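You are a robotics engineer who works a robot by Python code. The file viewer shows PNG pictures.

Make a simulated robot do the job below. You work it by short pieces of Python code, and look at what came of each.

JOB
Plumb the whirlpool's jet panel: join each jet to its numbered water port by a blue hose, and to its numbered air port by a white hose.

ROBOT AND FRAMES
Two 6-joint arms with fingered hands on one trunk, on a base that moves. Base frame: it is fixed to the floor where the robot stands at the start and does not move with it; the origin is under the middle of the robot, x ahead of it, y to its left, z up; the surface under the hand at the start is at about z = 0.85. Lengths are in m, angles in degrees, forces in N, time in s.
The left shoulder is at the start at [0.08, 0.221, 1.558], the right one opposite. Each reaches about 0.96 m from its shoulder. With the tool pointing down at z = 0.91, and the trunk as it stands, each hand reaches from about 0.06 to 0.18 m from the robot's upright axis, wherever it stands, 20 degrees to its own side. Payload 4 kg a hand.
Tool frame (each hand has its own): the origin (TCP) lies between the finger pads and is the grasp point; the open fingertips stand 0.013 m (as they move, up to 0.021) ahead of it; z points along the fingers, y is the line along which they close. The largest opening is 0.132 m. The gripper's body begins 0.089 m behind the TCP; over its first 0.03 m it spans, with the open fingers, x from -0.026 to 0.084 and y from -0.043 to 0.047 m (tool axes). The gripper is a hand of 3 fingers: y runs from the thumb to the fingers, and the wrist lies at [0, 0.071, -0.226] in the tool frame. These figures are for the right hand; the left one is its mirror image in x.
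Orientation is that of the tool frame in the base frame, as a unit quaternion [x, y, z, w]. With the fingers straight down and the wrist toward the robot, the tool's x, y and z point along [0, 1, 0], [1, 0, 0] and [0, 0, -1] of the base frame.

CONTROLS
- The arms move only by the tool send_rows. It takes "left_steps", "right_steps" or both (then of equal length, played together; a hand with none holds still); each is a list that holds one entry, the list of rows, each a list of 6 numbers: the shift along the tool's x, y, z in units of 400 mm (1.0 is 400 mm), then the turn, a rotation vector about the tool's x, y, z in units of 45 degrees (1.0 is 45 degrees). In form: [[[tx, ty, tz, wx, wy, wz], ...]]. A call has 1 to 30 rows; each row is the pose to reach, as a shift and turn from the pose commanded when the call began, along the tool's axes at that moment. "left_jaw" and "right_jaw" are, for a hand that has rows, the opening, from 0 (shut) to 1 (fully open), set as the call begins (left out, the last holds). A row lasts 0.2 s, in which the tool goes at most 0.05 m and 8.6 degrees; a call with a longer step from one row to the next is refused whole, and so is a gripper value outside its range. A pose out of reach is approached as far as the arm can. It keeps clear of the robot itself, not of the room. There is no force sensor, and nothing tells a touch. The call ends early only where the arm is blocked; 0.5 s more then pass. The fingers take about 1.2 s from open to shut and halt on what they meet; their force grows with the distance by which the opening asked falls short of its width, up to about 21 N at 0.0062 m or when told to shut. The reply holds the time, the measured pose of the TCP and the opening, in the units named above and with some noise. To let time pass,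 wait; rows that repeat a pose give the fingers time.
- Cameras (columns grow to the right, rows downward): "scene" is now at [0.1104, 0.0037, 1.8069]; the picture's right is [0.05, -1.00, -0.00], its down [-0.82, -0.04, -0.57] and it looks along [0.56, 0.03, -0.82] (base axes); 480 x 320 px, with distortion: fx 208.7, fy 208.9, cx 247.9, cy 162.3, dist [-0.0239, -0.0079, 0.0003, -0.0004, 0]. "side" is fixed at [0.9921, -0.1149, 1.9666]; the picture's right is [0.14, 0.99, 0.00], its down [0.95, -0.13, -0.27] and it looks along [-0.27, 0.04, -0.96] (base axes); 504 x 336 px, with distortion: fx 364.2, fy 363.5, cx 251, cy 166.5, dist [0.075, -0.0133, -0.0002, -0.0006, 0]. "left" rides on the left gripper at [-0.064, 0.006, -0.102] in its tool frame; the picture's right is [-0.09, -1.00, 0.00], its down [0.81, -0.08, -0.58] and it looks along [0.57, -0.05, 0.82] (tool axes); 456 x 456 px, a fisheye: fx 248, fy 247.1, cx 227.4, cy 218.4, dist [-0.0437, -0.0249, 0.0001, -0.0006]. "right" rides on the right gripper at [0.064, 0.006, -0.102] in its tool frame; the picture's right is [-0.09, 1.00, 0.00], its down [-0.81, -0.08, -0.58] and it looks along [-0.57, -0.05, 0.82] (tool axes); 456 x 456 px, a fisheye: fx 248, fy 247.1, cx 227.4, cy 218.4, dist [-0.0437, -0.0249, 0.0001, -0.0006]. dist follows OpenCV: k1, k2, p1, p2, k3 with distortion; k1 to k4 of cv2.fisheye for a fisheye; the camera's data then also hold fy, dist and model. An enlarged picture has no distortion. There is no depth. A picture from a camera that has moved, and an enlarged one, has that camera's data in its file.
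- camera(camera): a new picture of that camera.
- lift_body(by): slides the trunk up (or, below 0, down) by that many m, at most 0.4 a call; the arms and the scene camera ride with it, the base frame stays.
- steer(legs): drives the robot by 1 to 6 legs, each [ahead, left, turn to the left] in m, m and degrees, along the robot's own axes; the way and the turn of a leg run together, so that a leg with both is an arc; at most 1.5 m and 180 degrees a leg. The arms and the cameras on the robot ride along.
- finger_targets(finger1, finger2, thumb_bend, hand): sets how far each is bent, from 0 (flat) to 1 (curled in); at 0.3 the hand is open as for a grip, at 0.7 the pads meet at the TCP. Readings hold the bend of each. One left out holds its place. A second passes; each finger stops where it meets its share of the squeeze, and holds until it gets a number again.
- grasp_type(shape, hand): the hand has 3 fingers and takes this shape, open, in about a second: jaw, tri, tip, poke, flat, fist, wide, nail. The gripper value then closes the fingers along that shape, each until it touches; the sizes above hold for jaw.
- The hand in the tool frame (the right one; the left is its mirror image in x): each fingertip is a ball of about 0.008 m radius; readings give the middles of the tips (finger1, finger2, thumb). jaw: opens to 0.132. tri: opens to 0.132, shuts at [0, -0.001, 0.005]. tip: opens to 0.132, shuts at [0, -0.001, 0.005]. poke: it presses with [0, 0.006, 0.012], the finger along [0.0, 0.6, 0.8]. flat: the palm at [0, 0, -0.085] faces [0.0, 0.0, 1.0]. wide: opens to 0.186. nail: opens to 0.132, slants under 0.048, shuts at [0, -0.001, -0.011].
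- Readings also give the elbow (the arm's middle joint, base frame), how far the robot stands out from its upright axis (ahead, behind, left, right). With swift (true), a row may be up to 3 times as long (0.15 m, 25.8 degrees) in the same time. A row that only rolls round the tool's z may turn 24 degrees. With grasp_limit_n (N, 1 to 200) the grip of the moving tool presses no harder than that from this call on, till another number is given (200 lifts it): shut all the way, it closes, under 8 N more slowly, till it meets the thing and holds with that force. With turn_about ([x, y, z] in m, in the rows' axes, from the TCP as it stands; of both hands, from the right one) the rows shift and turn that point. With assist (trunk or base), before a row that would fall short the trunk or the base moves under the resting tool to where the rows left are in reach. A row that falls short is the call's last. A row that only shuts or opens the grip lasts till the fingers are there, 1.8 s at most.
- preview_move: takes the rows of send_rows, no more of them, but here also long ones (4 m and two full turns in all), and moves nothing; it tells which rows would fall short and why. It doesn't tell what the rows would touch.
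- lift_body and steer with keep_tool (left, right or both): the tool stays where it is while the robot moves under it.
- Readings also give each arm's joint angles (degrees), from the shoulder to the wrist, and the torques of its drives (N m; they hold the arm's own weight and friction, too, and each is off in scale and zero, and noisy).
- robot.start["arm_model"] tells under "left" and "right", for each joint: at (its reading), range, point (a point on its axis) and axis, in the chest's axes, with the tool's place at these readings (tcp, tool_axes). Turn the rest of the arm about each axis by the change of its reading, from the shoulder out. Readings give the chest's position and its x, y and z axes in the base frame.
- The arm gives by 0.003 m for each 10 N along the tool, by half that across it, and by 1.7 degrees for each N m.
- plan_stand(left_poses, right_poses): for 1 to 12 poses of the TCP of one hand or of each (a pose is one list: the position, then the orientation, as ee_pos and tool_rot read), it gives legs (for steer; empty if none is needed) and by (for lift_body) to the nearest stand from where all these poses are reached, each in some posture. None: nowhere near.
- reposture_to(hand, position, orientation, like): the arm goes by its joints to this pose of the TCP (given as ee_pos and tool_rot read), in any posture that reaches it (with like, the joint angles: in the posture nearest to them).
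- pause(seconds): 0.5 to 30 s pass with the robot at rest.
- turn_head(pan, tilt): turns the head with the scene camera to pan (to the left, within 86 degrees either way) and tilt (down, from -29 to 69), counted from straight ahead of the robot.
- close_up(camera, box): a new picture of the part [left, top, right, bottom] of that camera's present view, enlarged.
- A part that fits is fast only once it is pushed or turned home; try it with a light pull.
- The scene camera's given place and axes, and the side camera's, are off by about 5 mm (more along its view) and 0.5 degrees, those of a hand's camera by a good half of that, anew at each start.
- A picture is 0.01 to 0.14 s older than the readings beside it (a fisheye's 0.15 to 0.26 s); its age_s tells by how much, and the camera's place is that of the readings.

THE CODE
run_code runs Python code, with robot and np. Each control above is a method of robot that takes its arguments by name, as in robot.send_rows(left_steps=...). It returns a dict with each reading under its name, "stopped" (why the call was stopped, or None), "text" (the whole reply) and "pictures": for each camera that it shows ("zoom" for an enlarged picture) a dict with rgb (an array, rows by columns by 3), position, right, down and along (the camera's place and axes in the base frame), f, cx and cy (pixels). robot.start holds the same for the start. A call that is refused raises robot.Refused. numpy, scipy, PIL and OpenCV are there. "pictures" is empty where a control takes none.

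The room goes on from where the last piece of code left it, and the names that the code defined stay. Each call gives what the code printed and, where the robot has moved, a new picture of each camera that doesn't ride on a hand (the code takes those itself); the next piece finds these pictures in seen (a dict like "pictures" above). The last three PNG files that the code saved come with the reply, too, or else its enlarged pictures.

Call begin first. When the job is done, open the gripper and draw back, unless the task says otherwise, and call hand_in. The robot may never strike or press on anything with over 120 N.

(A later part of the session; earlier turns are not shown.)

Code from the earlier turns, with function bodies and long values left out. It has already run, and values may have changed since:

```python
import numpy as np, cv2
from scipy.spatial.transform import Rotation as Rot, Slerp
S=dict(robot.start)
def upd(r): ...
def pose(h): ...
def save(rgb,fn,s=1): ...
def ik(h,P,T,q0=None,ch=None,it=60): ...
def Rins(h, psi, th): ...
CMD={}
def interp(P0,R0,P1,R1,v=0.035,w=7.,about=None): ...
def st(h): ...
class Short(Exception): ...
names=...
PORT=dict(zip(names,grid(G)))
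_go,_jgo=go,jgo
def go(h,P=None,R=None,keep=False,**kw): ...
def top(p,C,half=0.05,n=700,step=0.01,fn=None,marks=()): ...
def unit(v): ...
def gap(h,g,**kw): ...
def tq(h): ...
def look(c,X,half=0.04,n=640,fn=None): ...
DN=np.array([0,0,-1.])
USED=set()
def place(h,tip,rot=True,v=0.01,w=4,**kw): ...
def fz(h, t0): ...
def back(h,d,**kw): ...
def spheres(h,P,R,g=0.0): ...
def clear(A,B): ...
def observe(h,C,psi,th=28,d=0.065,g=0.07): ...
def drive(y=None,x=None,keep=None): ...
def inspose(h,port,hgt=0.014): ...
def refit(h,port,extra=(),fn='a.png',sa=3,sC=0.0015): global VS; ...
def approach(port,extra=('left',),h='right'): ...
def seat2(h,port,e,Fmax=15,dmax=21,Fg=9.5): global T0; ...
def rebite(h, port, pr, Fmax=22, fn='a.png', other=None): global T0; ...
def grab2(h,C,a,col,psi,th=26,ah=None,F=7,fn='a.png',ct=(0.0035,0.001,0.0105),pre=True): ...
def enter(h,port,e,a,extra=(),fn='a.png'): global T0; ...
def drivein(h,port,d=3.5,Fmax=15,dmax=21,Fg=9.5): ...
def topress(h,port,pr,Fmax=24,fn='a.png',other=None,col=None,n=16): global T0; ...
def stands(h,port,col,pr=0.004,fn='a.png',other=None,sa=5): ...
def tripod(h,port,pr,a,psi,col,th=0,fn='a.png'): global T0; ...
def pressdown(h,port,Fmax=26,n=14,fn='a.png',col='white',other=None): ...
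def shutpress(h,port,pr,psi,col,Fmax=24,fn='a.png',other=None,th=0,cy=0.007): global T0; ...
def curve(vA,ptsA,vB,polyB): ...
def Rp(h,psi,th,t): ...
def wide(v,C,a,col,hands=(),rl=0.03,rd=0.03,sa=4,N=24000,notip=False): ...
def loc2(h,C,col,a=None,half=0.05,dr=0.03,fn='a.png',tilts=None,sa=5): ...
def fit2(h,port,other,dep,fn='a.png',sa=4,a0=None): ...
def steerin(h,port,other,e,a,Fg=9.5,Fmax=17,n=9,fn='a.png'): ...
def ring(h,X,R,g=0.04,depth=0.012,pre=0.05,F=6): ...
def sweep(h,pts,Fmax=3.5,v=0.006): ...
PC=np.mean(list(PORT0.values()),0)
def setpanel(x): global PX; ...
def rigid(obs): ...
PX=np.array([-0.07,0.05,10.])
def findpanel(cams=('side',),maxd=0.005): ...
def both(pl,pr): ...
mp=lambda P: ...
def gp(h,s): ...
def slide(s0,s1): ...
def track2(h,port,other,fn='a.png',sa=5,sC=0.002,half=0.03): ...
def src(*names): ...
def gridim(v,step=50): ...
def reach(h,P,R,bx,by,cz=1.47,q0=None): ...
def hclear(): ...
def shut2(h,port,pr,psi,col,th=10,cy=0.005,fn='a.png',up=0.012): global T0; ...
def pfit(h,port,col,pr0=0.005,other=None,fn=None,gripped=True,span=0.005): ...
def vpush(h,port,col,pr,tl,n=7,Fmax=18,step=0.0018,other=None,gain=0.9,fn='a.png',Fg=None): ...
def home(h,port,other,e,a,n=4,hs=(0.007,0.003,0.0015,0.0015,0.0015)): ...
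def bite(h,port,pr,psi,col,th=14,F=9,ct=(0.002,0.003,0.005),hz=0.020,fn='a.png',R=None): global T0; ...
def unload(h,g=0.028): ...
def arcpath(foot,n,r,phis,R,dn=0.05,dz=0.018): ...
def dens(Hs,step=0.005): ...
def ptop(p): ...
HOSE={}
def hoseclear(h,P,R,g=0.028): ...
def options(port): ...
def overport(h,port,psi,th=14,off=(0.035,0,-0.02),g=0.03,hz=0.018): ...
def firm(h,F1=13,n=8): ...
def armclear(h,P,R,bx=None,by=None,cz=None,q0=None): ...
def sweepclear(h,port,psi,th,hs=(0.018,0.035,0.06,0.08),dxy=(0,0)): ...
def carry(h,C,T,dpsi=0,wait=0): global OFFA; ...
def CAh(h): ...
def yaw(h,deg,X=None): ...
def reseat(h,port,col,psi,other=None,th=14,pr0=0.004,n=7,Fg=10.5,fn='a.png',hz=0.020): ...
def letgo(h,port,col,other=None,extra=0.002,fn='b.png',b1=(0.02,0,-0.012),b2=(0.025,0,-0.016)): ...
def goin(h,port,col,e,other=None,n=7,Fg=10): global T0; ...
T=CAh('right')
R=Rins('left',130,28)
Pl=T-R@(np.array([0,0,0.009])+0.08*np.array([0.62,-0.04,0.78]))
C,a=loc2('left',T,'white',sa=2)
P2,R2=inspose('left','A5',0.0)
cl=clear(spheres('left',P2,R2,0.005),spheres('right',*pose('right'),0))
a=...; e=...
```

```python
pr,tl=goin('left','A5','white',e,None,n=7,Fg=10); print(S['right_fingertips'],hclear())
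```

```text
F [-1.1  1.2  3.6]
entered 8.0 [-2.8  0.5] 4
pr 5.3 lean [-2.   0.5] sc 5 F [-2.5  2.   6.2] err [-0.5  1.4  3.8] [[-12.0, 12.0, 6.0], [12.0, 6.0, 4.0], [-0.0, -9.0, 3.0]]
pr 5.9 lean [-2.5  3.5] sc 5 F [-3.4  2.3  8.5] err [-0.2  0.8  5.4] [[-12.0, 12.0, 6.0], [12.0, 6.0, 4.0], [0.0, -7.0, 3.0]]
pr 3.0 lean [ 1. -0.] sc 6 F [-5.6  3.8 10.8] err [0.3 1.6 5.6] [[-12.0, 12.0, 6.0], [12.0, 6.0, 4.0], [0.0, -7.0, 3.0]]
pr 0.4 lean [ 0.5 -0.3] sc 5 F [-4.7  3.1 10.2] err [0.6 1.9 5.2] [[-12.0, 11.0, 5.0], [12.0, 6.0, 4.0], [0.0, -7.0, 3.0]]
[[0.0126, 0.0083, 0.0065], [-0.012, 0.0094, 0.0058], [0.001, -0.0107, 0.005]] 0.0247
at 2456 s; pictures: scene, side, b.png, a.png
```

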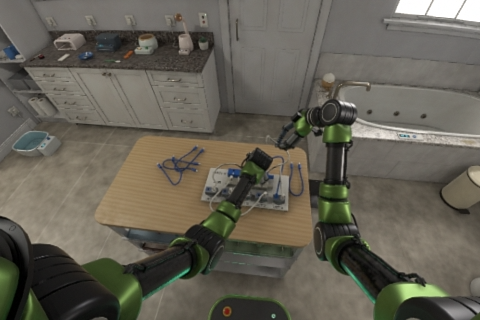

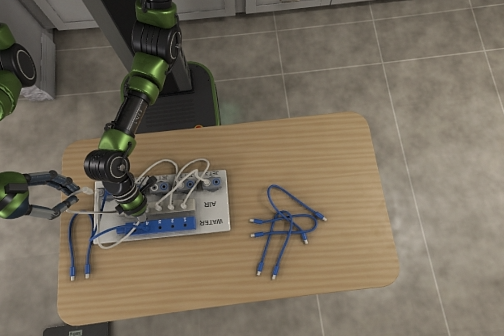

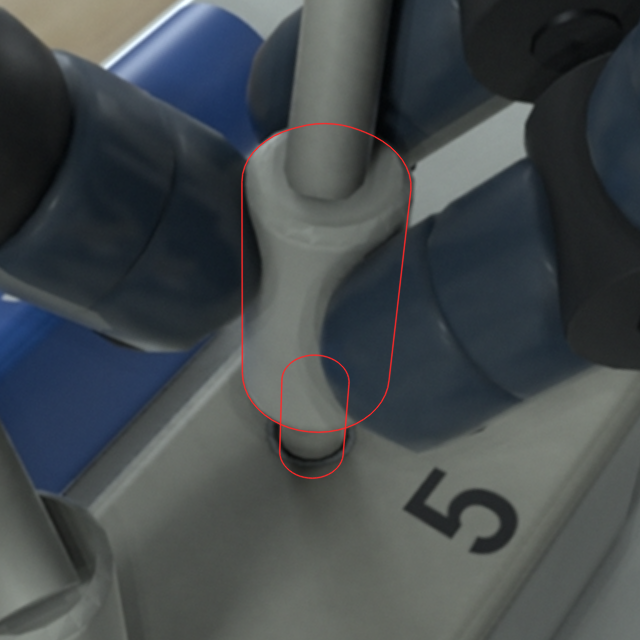

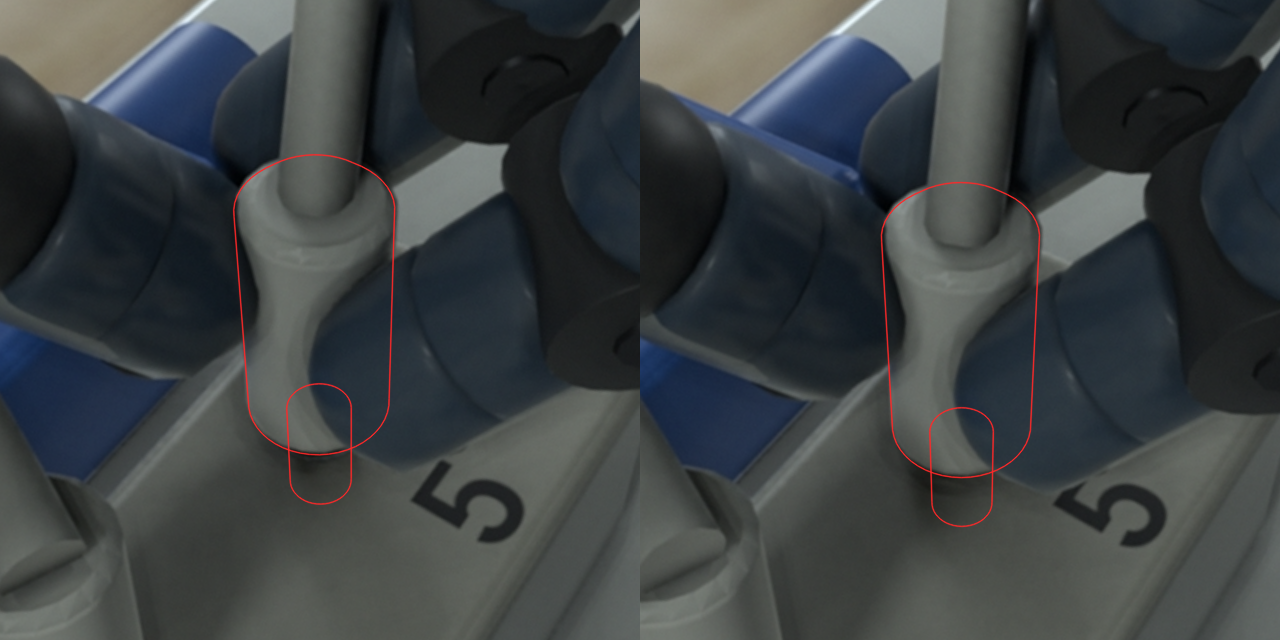

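```python
letgo('left','A5','white',extra=0.0025); back('left',[0.03,0,-0.02],v=0.012); st('left'); print(S['right_fingertips'])
save(np.hstack([look('left',[0.80,-0.45,1.0],0.13)['rgb'],look('side',[0.80,-0.45,0.96],0.15)['rgb'],look('scene',[0.80,-0.45,1.03],0.17)['rgb']]),'a.png')
```

```text
F [-4.8  3.  12.4]
unloaded 0.8 [[-12.0, 23.0, 5.0], [11.0, 22.0, 4.0], [-0.0, -23.0, 5.0]]
A5 proud -2.6 [-1.1  1.1] -3
left P [ 0.744  -0.3627  0.9446] err [-1.1063 -2.6571 -0.0967] rot [-0.5 -0.1 -0.4] q [-18.8, 13.5, 0.0, 92.5, -21.5, -76.3, -120.0] gap 0.0275
[[0.0123, 0.0086, 0.0066], [-0.012, 0.0094, 0.0058], [0.001, -0.0107, 0.005]]
at 2465 s; pictures: scene, side, b.png, a.png
```

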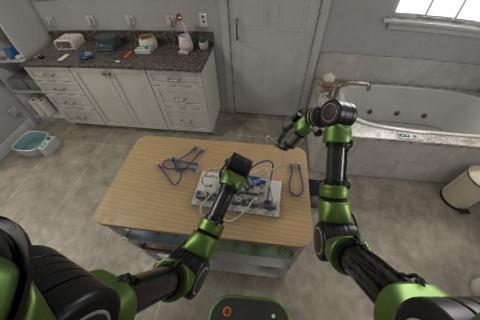

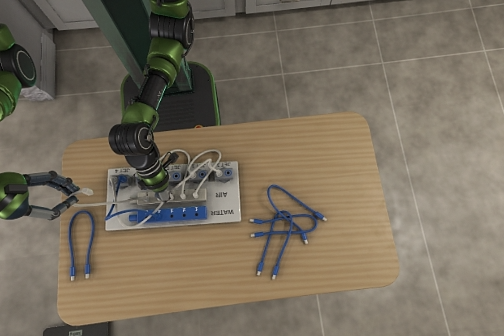

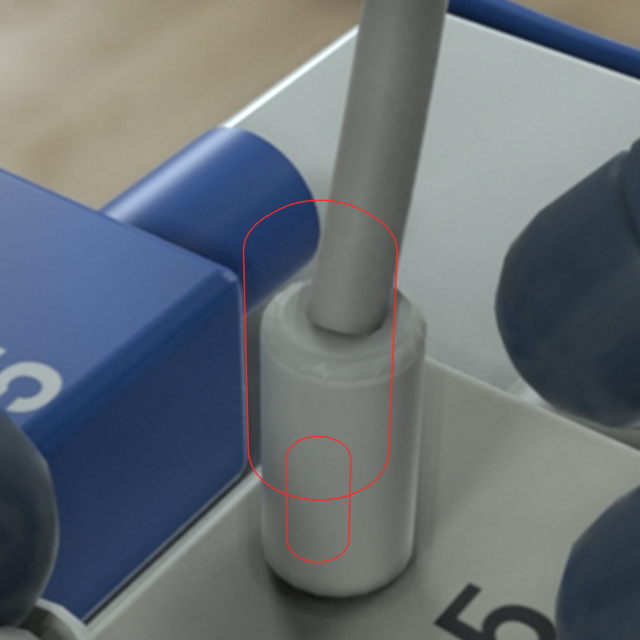

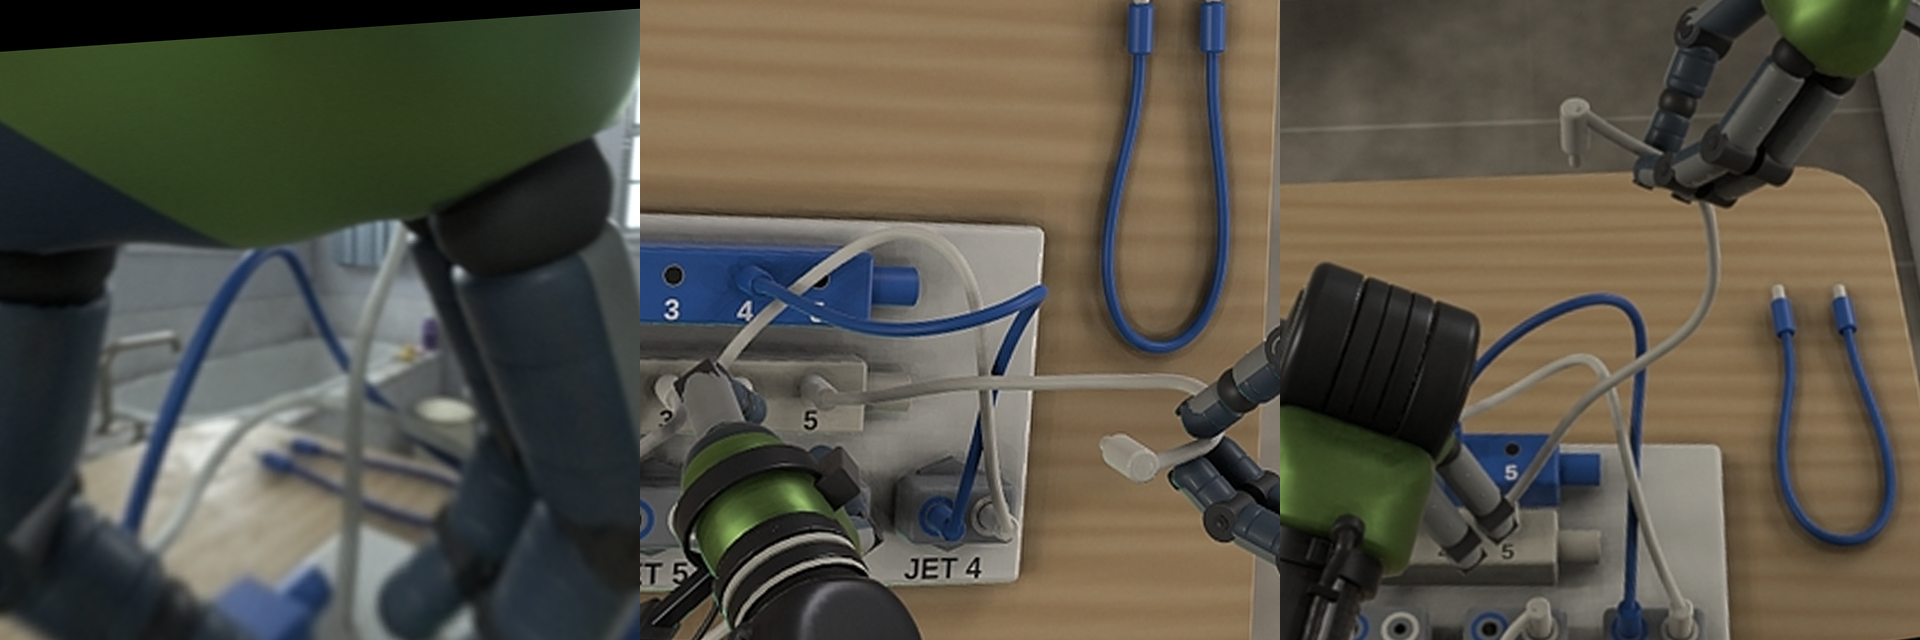

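```python
print((np.array(S['left_fingertips'])*1000).round(1).tolist()); T0=tq('left')
v0=look('left',pose('left')[0],0.07)
back('left',[-0.007,0,0.0],v=0.003); print(fz('left',T0)); v1=look('left',pose('left')[0],0.07)
save(np.hstack([v0['rgb'],v1['rgb']]),'b.png')
v=look('side',[0.76,-0.33,0.895],0.26,1100); top(v,[0.76,-0.33,0.895],0.23,1100,0.02,'a.png',marks=[PORT[p] for p in names]); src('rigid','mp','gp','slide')
```

```text
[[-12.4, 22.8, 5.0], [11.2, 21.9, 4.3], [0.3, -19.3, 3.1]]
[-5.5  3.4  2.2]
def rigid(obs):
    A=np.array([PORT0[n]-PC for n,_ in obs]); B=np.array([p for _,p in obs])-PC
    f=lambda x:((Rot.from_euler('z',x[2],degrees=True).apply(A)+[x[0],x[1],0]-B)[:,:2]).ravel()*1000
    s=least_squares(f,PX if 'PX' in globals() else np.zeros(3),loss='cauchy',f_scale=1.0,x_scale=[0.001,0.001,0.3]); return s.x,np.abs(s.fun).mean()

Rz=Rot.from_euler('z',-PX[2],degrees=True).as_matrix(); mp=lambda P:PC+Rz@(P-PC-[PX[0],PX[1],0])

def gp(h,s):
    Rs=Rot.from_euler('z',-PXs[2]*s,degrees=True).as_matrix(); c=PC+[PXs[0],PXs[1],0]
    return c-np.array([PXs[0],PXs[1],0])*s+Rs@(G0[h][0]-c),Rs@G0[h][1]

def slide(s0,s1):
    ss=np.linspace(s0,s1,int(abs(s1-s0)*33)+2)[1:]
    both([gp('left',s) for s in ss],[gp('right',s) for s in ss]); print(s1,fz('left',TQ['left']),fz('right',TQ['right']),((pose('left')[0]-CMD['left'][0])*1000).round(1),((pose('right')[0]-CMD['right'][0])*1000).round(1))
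at 2466 s; pictures: scene, side, b.png, a.png
```

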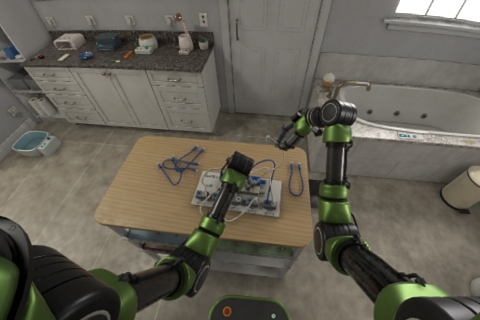

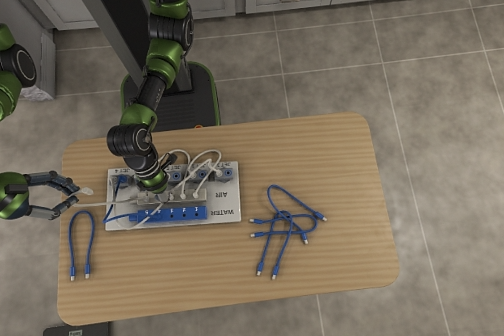

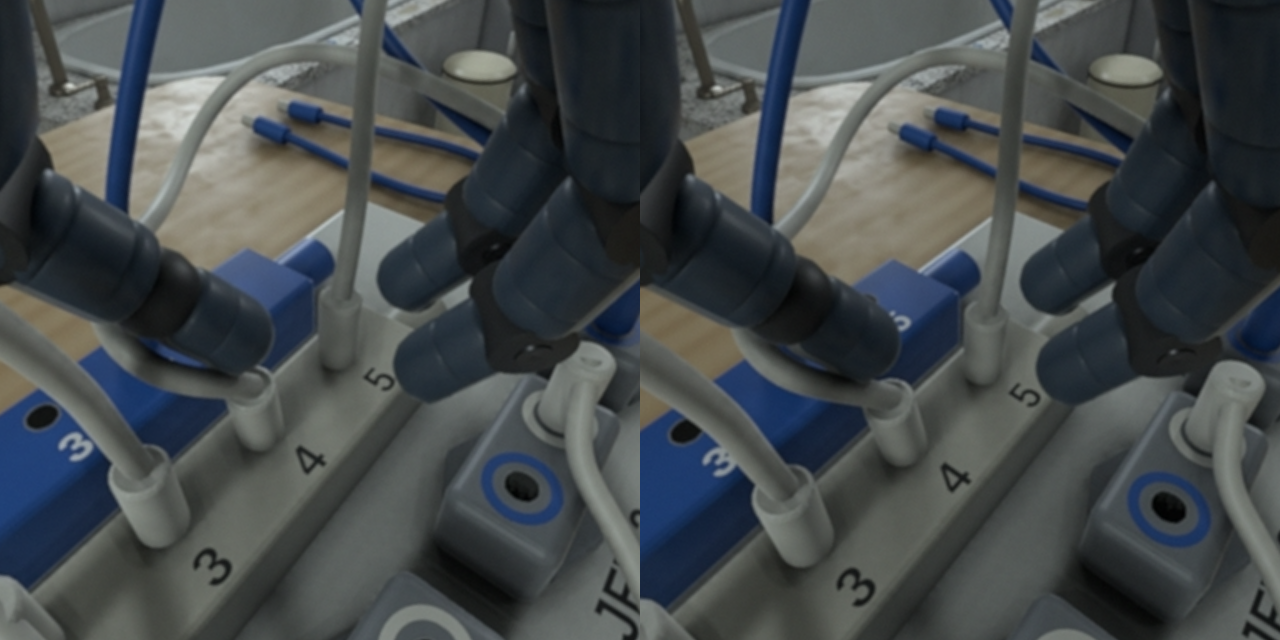

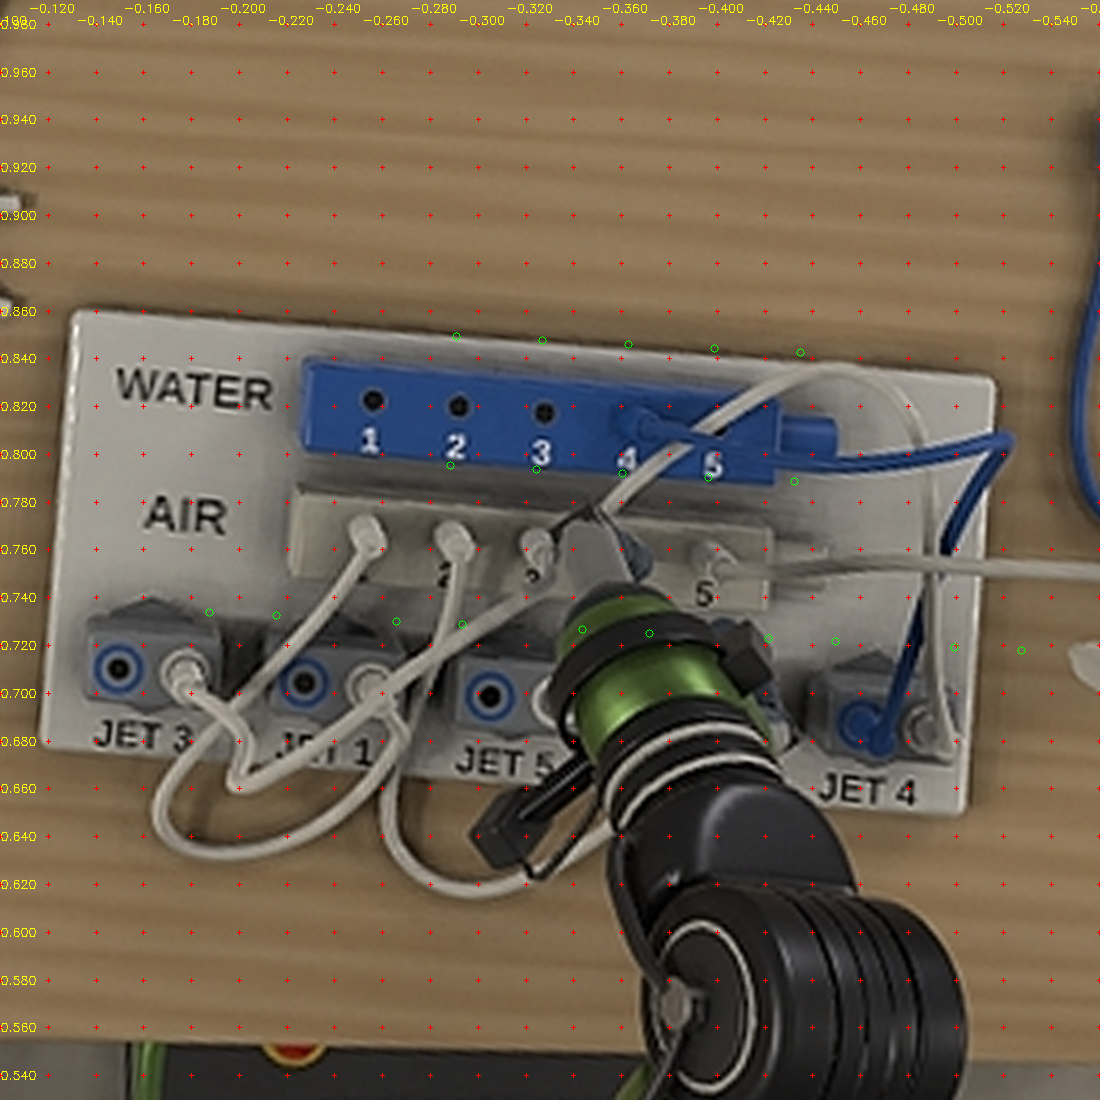

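```python
PXold=PX.copy(); setpanel(PXold+[-0.029,0.036,-1.7]); findpanel(('side',),0.006); findpanel(('side','left'),0.004)
def movehoses(x0,x1):
    for k in HOSE:
        L=Rot.from_euler('z',-x0[2],degrees=True).apply(HOSE[k]-PC-[x0[0],x0[1],0]); HOSE[k]=PC+Rot.from_euler('z',x1[2],degrees=True).apply(L)+[x1[0],x1[1],0]
movehoses(PXold,PX)
def plugclear(h,P,R,g,skip=()):
    A=spheres(h,P,R,g); best=(1,None)
    for p in USED:
        if p in skip: continue
        Q=PORT[p]+np.array([[0,0,z] for z in (0.005,0.012,0.019,0.024)]); d=(np.linalg.norm(A[0][:,None]-Q[None],axis=2)-A[1][:,None]).min()-0.007
        if d<best[0]: best=(d,p)
    return best
def gmove(h,P,R=None,step=0.005,Fmax=6.5,skip=(),tol=-0.001):
    P0,R0=CMD[h]; R=R0 if R is None else R; ps=interp(P0,R0,np.array(P,float),R,step,3); g=S[h+'_finger_gap']
    c0=plugclear(h,P0,R0,g,skip)[0]; cs=[plugclear(h,p,r,g,skip) for p,r in ps]; w=min(cs,key=lambda c:c[0])
    if w[0]<min(tol,c0-0.0005): raise Short('path meets plug %s by %.1f mm'%(w[1],w[0]*1000))
    Ts=[tq(h)]
    for i,(p,r) in enumerate(ps):
        _go(h,p,r,v=0.02,w=5); Ts.append(tq(h)); F=fz(h,Ts[max(1 if i>0 else 0,len(Ts)-5)]) if i>0 else fz(h,Ts[0])
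        d=unit(p-(ps[i-1][0] if i else P0)+1e-9)
        if -F@d>Fmax:
            _go(h,*(ps[i-2] if i>1 else (P0,R0)),v=0.005); raise Short('resistance %s at step %d'%(F,i))
print(plugclear('left',*pose('left'),0.028))
ims=[]
for k in range(2):
    gmove('left',CMD['left'][0]+[-0.004,0,0.02]); ims.append(look('left',pose('left')[0]+[0.02,-0.02,0],0.09)['rgb'])
save(np.hstack(ims),'a.png'); findpanel(('side',),0.004)
```

```text
panel [-0.032   0.0455 -0.967 ] 0.05 6 ['J5w', 'J1w', 'J3w', 'W3', 'W2', 'W1']
panel [-0.0325  0.0459 -1.0639] 0.36 11 ['J5w', 'J1w', 'J3w', 'W3', 'W2', 'W1', 'J2w', 'J5a', 'J5w', 'W2', 'W1']
(np.float64(0.006944784919642357), 'A4')
panel [-0.032   0.0456 -0.9358] 0.04 8 ['J5a', 'J5w', 'J1w', 'J3w', 'W5', 'W3', 'W2', 'W1']
at 2473 s; pictures: scene, side, a.png
```

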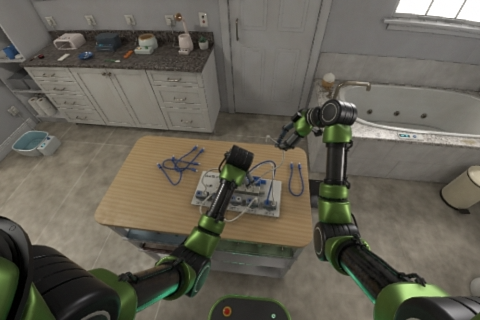

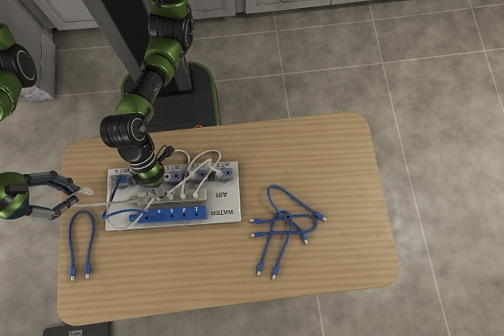

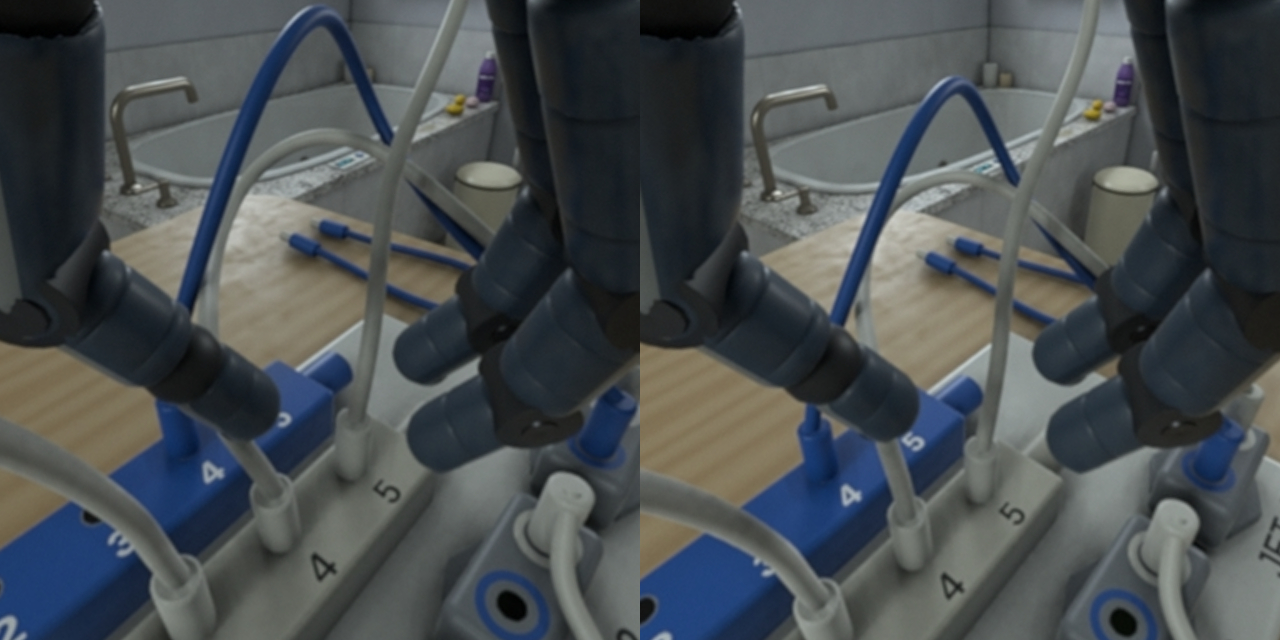

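```python
gmove('left',[0.69,-0.345,0.995],step=0.008); 
for p in ('A5','A4'):
    pr,tl,sc,im,_,_=pfit('left',p,'white',0.002,None,fn=None,gripped=False); print(p,'proud %.1f'%(pr*1000),tl.round(1),round(sc)); ims.append(im)
save(np.hstack(ims[-2:]),'b.png')
Bt=np.array([0.605,-0.285,1.02]); RR=Rins('right',298,8); PR=Bt+np.array([0.021,-0.047,0.012])
print(ik('right',PR,RR)[0].round(),ik('left',Bt+[0,0,0.01],Rins('left',104,24))[0].round())
go('left',[0.62,-0.25,1.03],Rins('left',115,28),v=0.02); observe('left',Bt,112,d=0.085,g=0.06); st('left')
go('right',[0.71,-0.41,1.14],Rins('right',286,24),v=0.012,w=3); print(S['right_fingertips'])
go('right',PR,RR,v=0.012,w=3); upd(robot.pause(seconds=1.5)); print(S['right_fingertips'],hclear()); st('right')
P,R=pose('right'); C,a=loc2('left',P+R@[-0.05,-0.004,0.005]-[0,0,0.015],'white',sa=2)
```

```text
A5 proud 0.5 [-0.1  1.1] 4
A4 proud 2.0 [1.5 2.6] 10
[ -35.   12.    0.  109.    1.  -81. -170.] [  -3.  -10.    0.  131.    7.  -76. -153.]
left P [ 0.5689 -0.211   1.0587] err [-2.2738 -0.6465 -3.0448] rot [-0.4 -0.1 -0.2] q [14.2, -16.0, 0.0, 140.0, 16.3, -79.0, -158.4] gap 0.059
[[0.0117, 0.008, 0.0072], [-0.012, 0.0094, 0.0058], [0.001, -0.0107, 0.005]]
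[[0.0117, 0.008, 0.0072], [-0.012, 0.0094, 0.0058], [0.001, -0.0107, 0.005]] 0.0935
right P [ 0.6268 -0.3292  1.0289] err [ 0.8  2.8 -3.1] rot [ 0.3 -0.3 -0.1] q [-35.4, 11.5, 0.0, 109.5, 1.3, -80.0, -169.3] gap 0.0001
found 25.8 26.3 [ 0.607  -0.2793  1.0259] [-0.004  0.    -1.   ] [(109, 0.01)]
at 2491 s; pictures: scene, side, b.png, a.png
```

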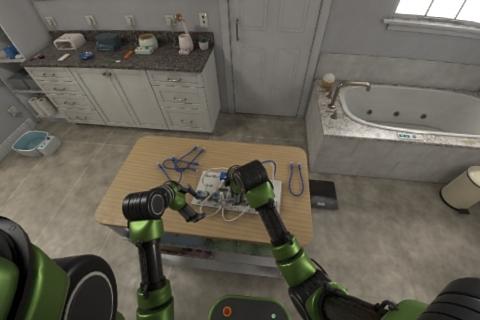

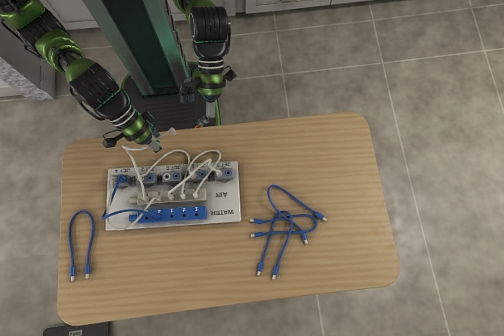

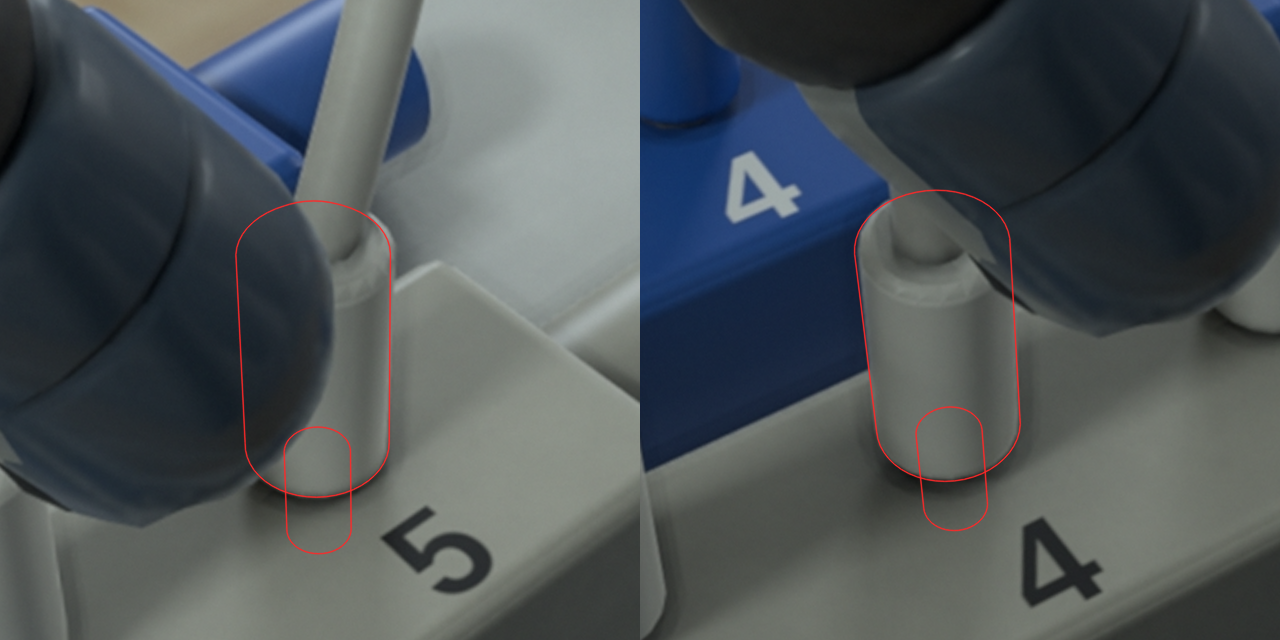

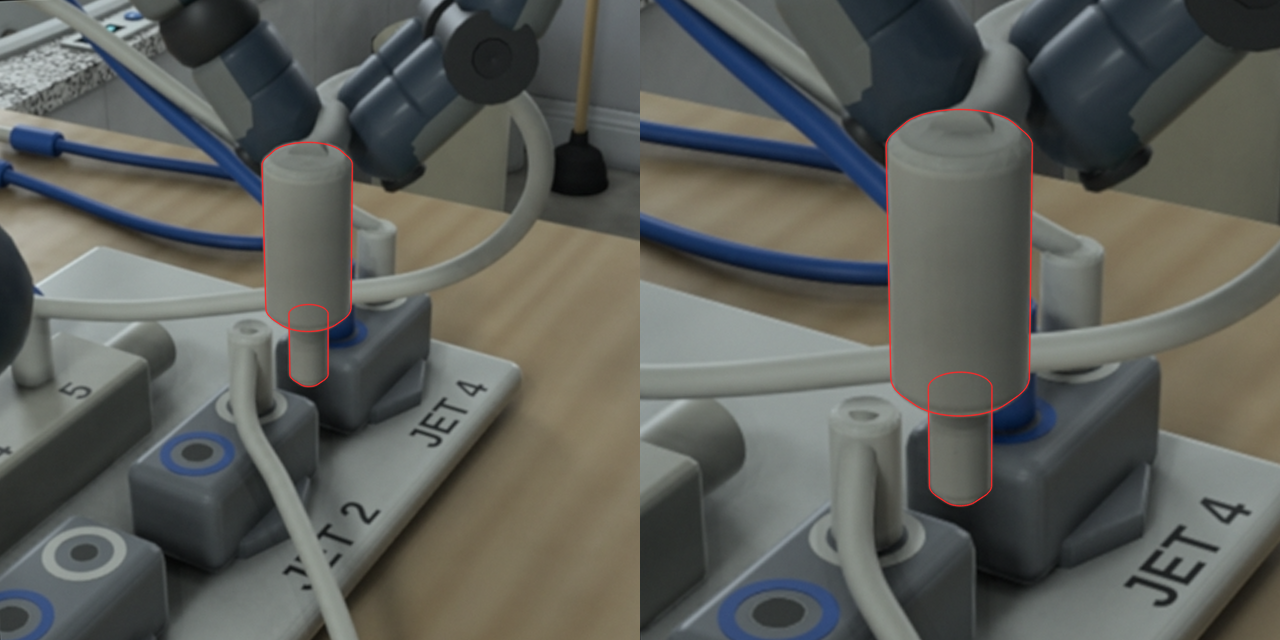

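```python
grab2('left',C,DN,'white',103,th=24,F=6.5,ct=(0.0055,0.001,0.0100)); print(S['right_fingertips'],hclear())
```

```text
clear 0.017
found 18.0 21.1 [ 0.6072 -0.2793  1.0251] [-0.003  0.011 -1.   ] [(104, 0.02)]
grip err [ 0.5  0.1 -1.1] [-0.42 -0.    0.91] 16.1 [(94, 0.02)]
[[-12.0, 10.5, 4.7], [11.9, 5.9, 5.5], [0.0, -12.7, 3.9]]
  hold [-4.1  0.4  9.7] [-0.37  0.06  0.93] 11.6 [(64, 0.1)] [13.8 14.6 12.8]
[[0.0122, 0.0092, 0.0076], [-0.0117, 0.0079, 0.0061], [0.001, -0.0107, 0.005]] 0.0164
at 2499 s; pictures: scene, side, a.png
```

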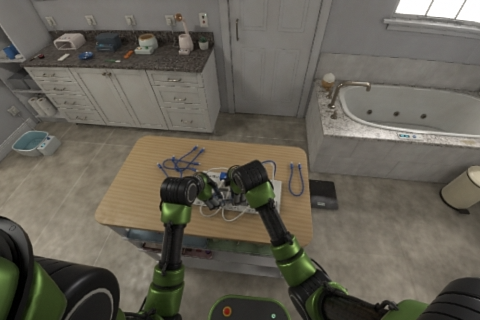

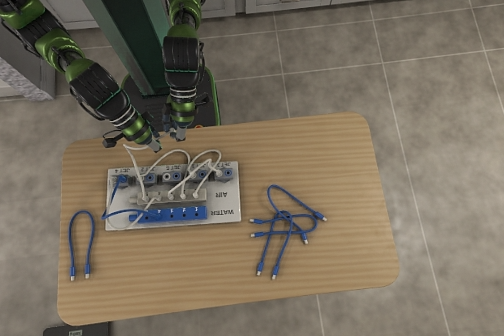

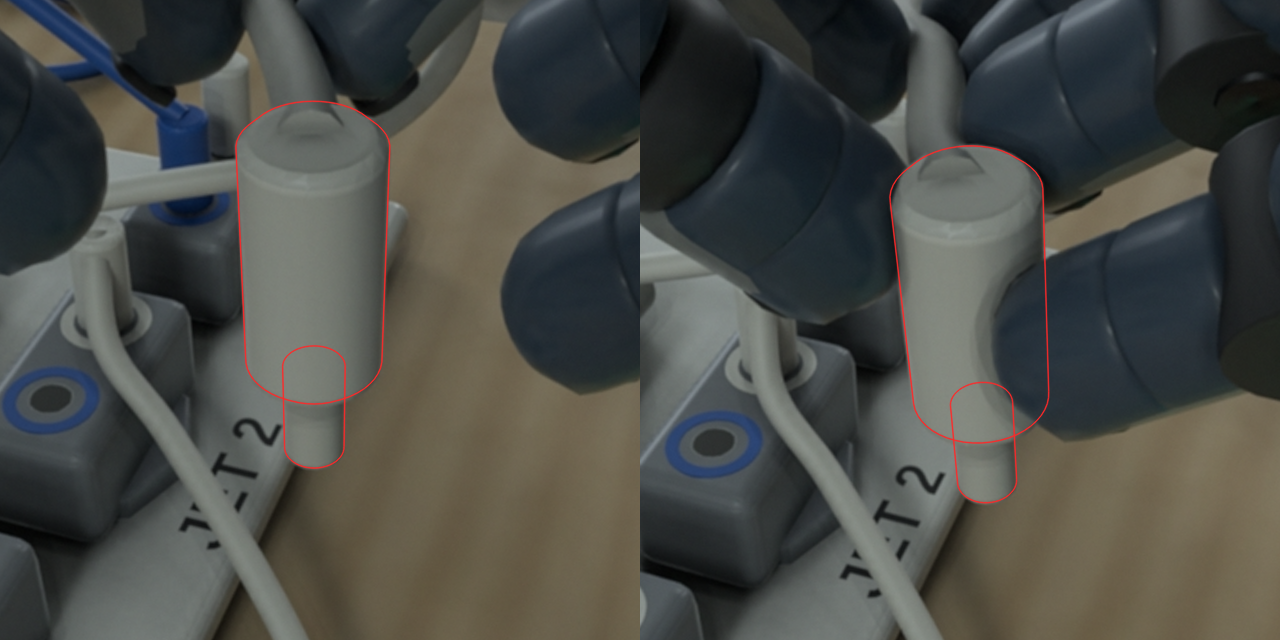

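```python
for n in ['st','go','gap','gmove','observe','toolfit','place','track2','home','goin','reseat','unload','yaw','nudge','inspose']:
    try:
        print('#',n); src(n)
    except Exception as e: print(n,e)
st('left'); st('right')
```

```text
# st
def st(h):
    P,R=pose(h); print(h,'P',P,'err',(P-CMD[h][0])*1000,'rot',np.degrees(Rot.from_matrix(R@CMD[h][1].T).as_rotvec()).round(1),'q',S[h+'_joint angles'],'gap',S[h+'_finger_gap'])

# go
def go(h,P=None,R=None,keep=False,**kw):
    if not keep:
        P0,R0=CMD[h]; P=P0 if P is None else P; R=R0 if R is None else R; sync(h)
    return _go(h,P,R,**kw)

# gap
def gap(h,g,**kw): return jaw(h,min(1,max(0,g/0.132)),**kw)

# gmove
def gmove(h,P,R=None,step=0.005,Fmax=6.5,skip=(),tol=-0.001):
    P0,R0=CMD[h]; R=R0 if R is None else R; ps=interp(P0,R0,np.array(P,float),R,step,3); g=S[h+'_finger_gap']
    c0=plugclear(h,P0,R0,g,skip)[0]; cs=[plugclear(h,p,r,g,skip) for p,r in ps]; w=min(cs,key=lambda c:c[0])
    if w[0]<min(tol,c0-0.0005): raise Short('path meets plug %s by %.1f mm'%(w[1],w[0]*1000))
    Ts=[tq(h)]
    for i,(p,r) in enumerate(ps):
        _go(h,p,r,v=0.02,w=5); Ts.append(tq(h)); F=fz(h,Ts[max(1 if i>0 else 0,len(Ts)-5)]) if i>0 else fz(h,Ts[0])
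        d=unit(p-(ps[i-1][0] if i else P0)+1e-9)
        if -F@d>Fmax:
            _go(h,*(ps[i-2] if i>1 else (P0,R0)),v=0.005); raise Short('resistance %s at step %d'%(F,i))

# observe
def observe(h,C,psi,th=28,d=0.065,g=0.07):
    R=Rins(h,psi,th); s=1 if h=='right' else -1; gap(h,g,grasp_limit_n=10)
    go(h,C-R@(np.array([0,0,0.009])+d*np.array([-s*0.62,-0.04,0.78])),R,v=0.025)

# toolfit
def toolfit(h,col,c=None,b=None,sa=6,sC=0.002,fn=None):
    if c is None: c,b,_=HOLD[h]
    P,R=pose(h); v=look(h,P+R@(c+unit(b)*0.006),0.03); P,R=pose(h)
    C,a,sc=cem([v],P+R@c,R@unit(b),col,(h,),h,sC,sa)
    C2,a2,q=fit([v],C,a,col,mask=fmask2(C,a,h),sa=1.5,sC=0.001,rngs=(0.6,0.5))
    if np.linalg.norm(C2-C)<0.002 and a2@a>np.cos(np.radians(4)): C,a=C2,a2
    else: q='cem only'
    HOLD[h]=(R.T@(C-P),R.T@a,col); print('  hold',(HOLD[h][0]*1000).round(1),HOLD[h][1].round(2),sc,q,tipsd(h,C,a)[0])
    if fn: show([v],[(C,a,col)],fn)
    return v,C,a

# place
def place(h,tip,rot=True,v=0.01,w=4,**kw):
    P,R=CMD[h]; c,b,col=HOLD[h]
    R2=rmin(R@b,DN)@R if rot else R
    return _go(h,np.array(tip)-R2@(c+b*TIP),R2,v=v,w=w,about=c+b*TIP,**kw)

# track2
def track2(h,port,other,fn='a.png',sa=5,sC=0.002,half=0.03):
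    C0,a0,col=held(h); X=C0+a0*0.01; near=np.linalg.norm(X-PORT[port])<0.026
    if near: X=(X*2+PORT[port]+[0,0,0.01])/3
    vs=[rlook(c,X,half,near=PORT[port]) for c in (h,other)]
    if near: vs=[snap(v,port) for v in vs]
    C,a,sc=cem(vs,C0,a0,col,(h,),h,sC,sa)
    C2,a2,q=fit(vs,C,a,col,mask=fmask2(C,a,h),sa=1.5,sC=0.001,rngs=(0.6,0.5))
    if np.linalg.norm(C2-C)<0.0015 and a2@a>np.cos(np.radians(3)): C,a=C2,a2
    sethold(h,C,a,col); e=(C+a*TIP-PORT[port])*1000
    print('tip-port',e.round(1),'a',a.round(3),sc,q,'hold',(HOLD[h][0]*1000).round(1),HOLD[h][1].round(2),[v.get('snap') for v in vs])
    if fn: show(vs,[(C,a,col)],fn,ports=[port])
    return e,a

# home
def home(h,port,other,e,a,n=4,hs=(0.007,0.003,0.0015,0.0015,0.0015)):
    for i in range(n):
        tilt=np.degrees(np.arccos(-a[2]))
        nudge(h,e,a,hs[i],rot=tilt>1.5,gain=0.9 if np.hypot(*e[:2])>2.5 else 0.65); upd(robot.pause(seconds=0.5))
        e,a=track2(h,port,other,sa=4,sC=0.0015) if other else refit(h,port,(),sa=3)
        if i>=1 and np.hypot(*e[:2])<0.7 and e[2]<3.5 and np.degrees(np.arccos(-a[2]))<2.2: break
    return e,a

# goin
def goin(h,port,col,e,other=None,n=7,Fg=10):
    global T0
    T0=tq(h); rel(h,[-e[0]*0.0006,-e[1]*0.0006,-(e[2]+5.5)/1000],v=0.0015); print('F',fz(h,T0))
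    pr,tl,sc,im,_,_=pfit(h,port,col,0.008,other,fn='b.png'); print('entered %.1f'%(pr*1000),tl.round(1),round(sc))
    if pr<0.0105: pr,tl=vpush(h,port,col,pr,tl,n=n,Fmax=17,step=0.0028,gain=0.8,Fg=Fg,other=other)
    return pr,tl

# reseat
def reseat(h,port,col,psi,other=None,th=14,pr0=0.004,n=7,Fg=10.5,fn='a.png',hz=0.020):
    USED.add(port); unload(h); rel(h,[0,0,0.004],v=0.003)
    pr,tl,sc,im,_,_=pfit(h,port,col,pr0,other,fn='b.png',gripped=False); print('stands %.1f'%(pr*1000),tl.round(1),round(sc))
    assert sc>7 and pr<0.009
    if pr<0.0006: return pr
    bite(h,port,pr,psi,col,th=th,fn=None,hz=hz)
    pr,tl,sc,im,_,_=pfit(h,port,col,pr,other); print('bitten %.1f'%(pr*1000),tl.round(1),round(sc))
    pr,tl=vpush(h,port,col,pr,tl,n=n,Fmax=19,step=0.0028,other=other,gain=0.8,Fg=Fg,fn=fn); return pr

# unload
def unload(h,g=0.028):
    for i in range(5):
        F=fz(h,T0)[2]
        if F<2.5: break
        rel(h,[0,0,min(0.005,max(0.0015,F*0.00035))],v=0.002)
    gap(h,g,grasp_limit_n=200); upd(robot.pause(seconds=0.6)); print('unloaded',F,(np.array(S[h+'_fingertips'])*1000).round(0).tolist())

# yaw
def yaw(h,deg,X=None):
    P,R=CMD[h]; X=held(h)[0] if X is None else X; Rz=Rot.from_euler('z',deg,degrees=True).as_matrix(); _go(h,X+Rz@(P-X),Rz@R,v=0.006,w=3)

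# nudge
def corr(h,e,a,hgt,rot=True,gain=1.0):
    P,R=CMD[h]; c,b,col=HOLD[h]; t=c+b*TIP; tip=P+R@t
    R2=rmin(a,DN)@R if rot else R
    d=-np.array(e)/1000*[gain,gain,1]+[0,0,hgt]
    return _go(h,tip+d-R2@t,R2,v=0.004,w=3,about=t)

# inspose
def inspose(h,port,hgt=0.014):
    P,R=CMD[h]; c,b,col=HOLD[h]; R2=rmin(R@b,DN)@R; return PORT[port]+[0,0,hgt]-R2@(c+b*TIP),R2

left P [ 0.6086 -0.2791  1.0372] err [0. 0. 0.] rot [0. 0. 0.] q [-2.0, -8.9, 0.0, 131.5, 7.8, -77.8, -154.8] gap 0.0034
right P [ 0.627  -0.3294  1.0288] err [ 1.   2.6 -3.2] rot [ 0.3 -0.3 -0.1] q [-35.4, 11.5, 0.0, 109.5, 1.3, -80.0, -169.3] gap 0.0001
at 2499 s; pictures: none, as the robot has not moved
```

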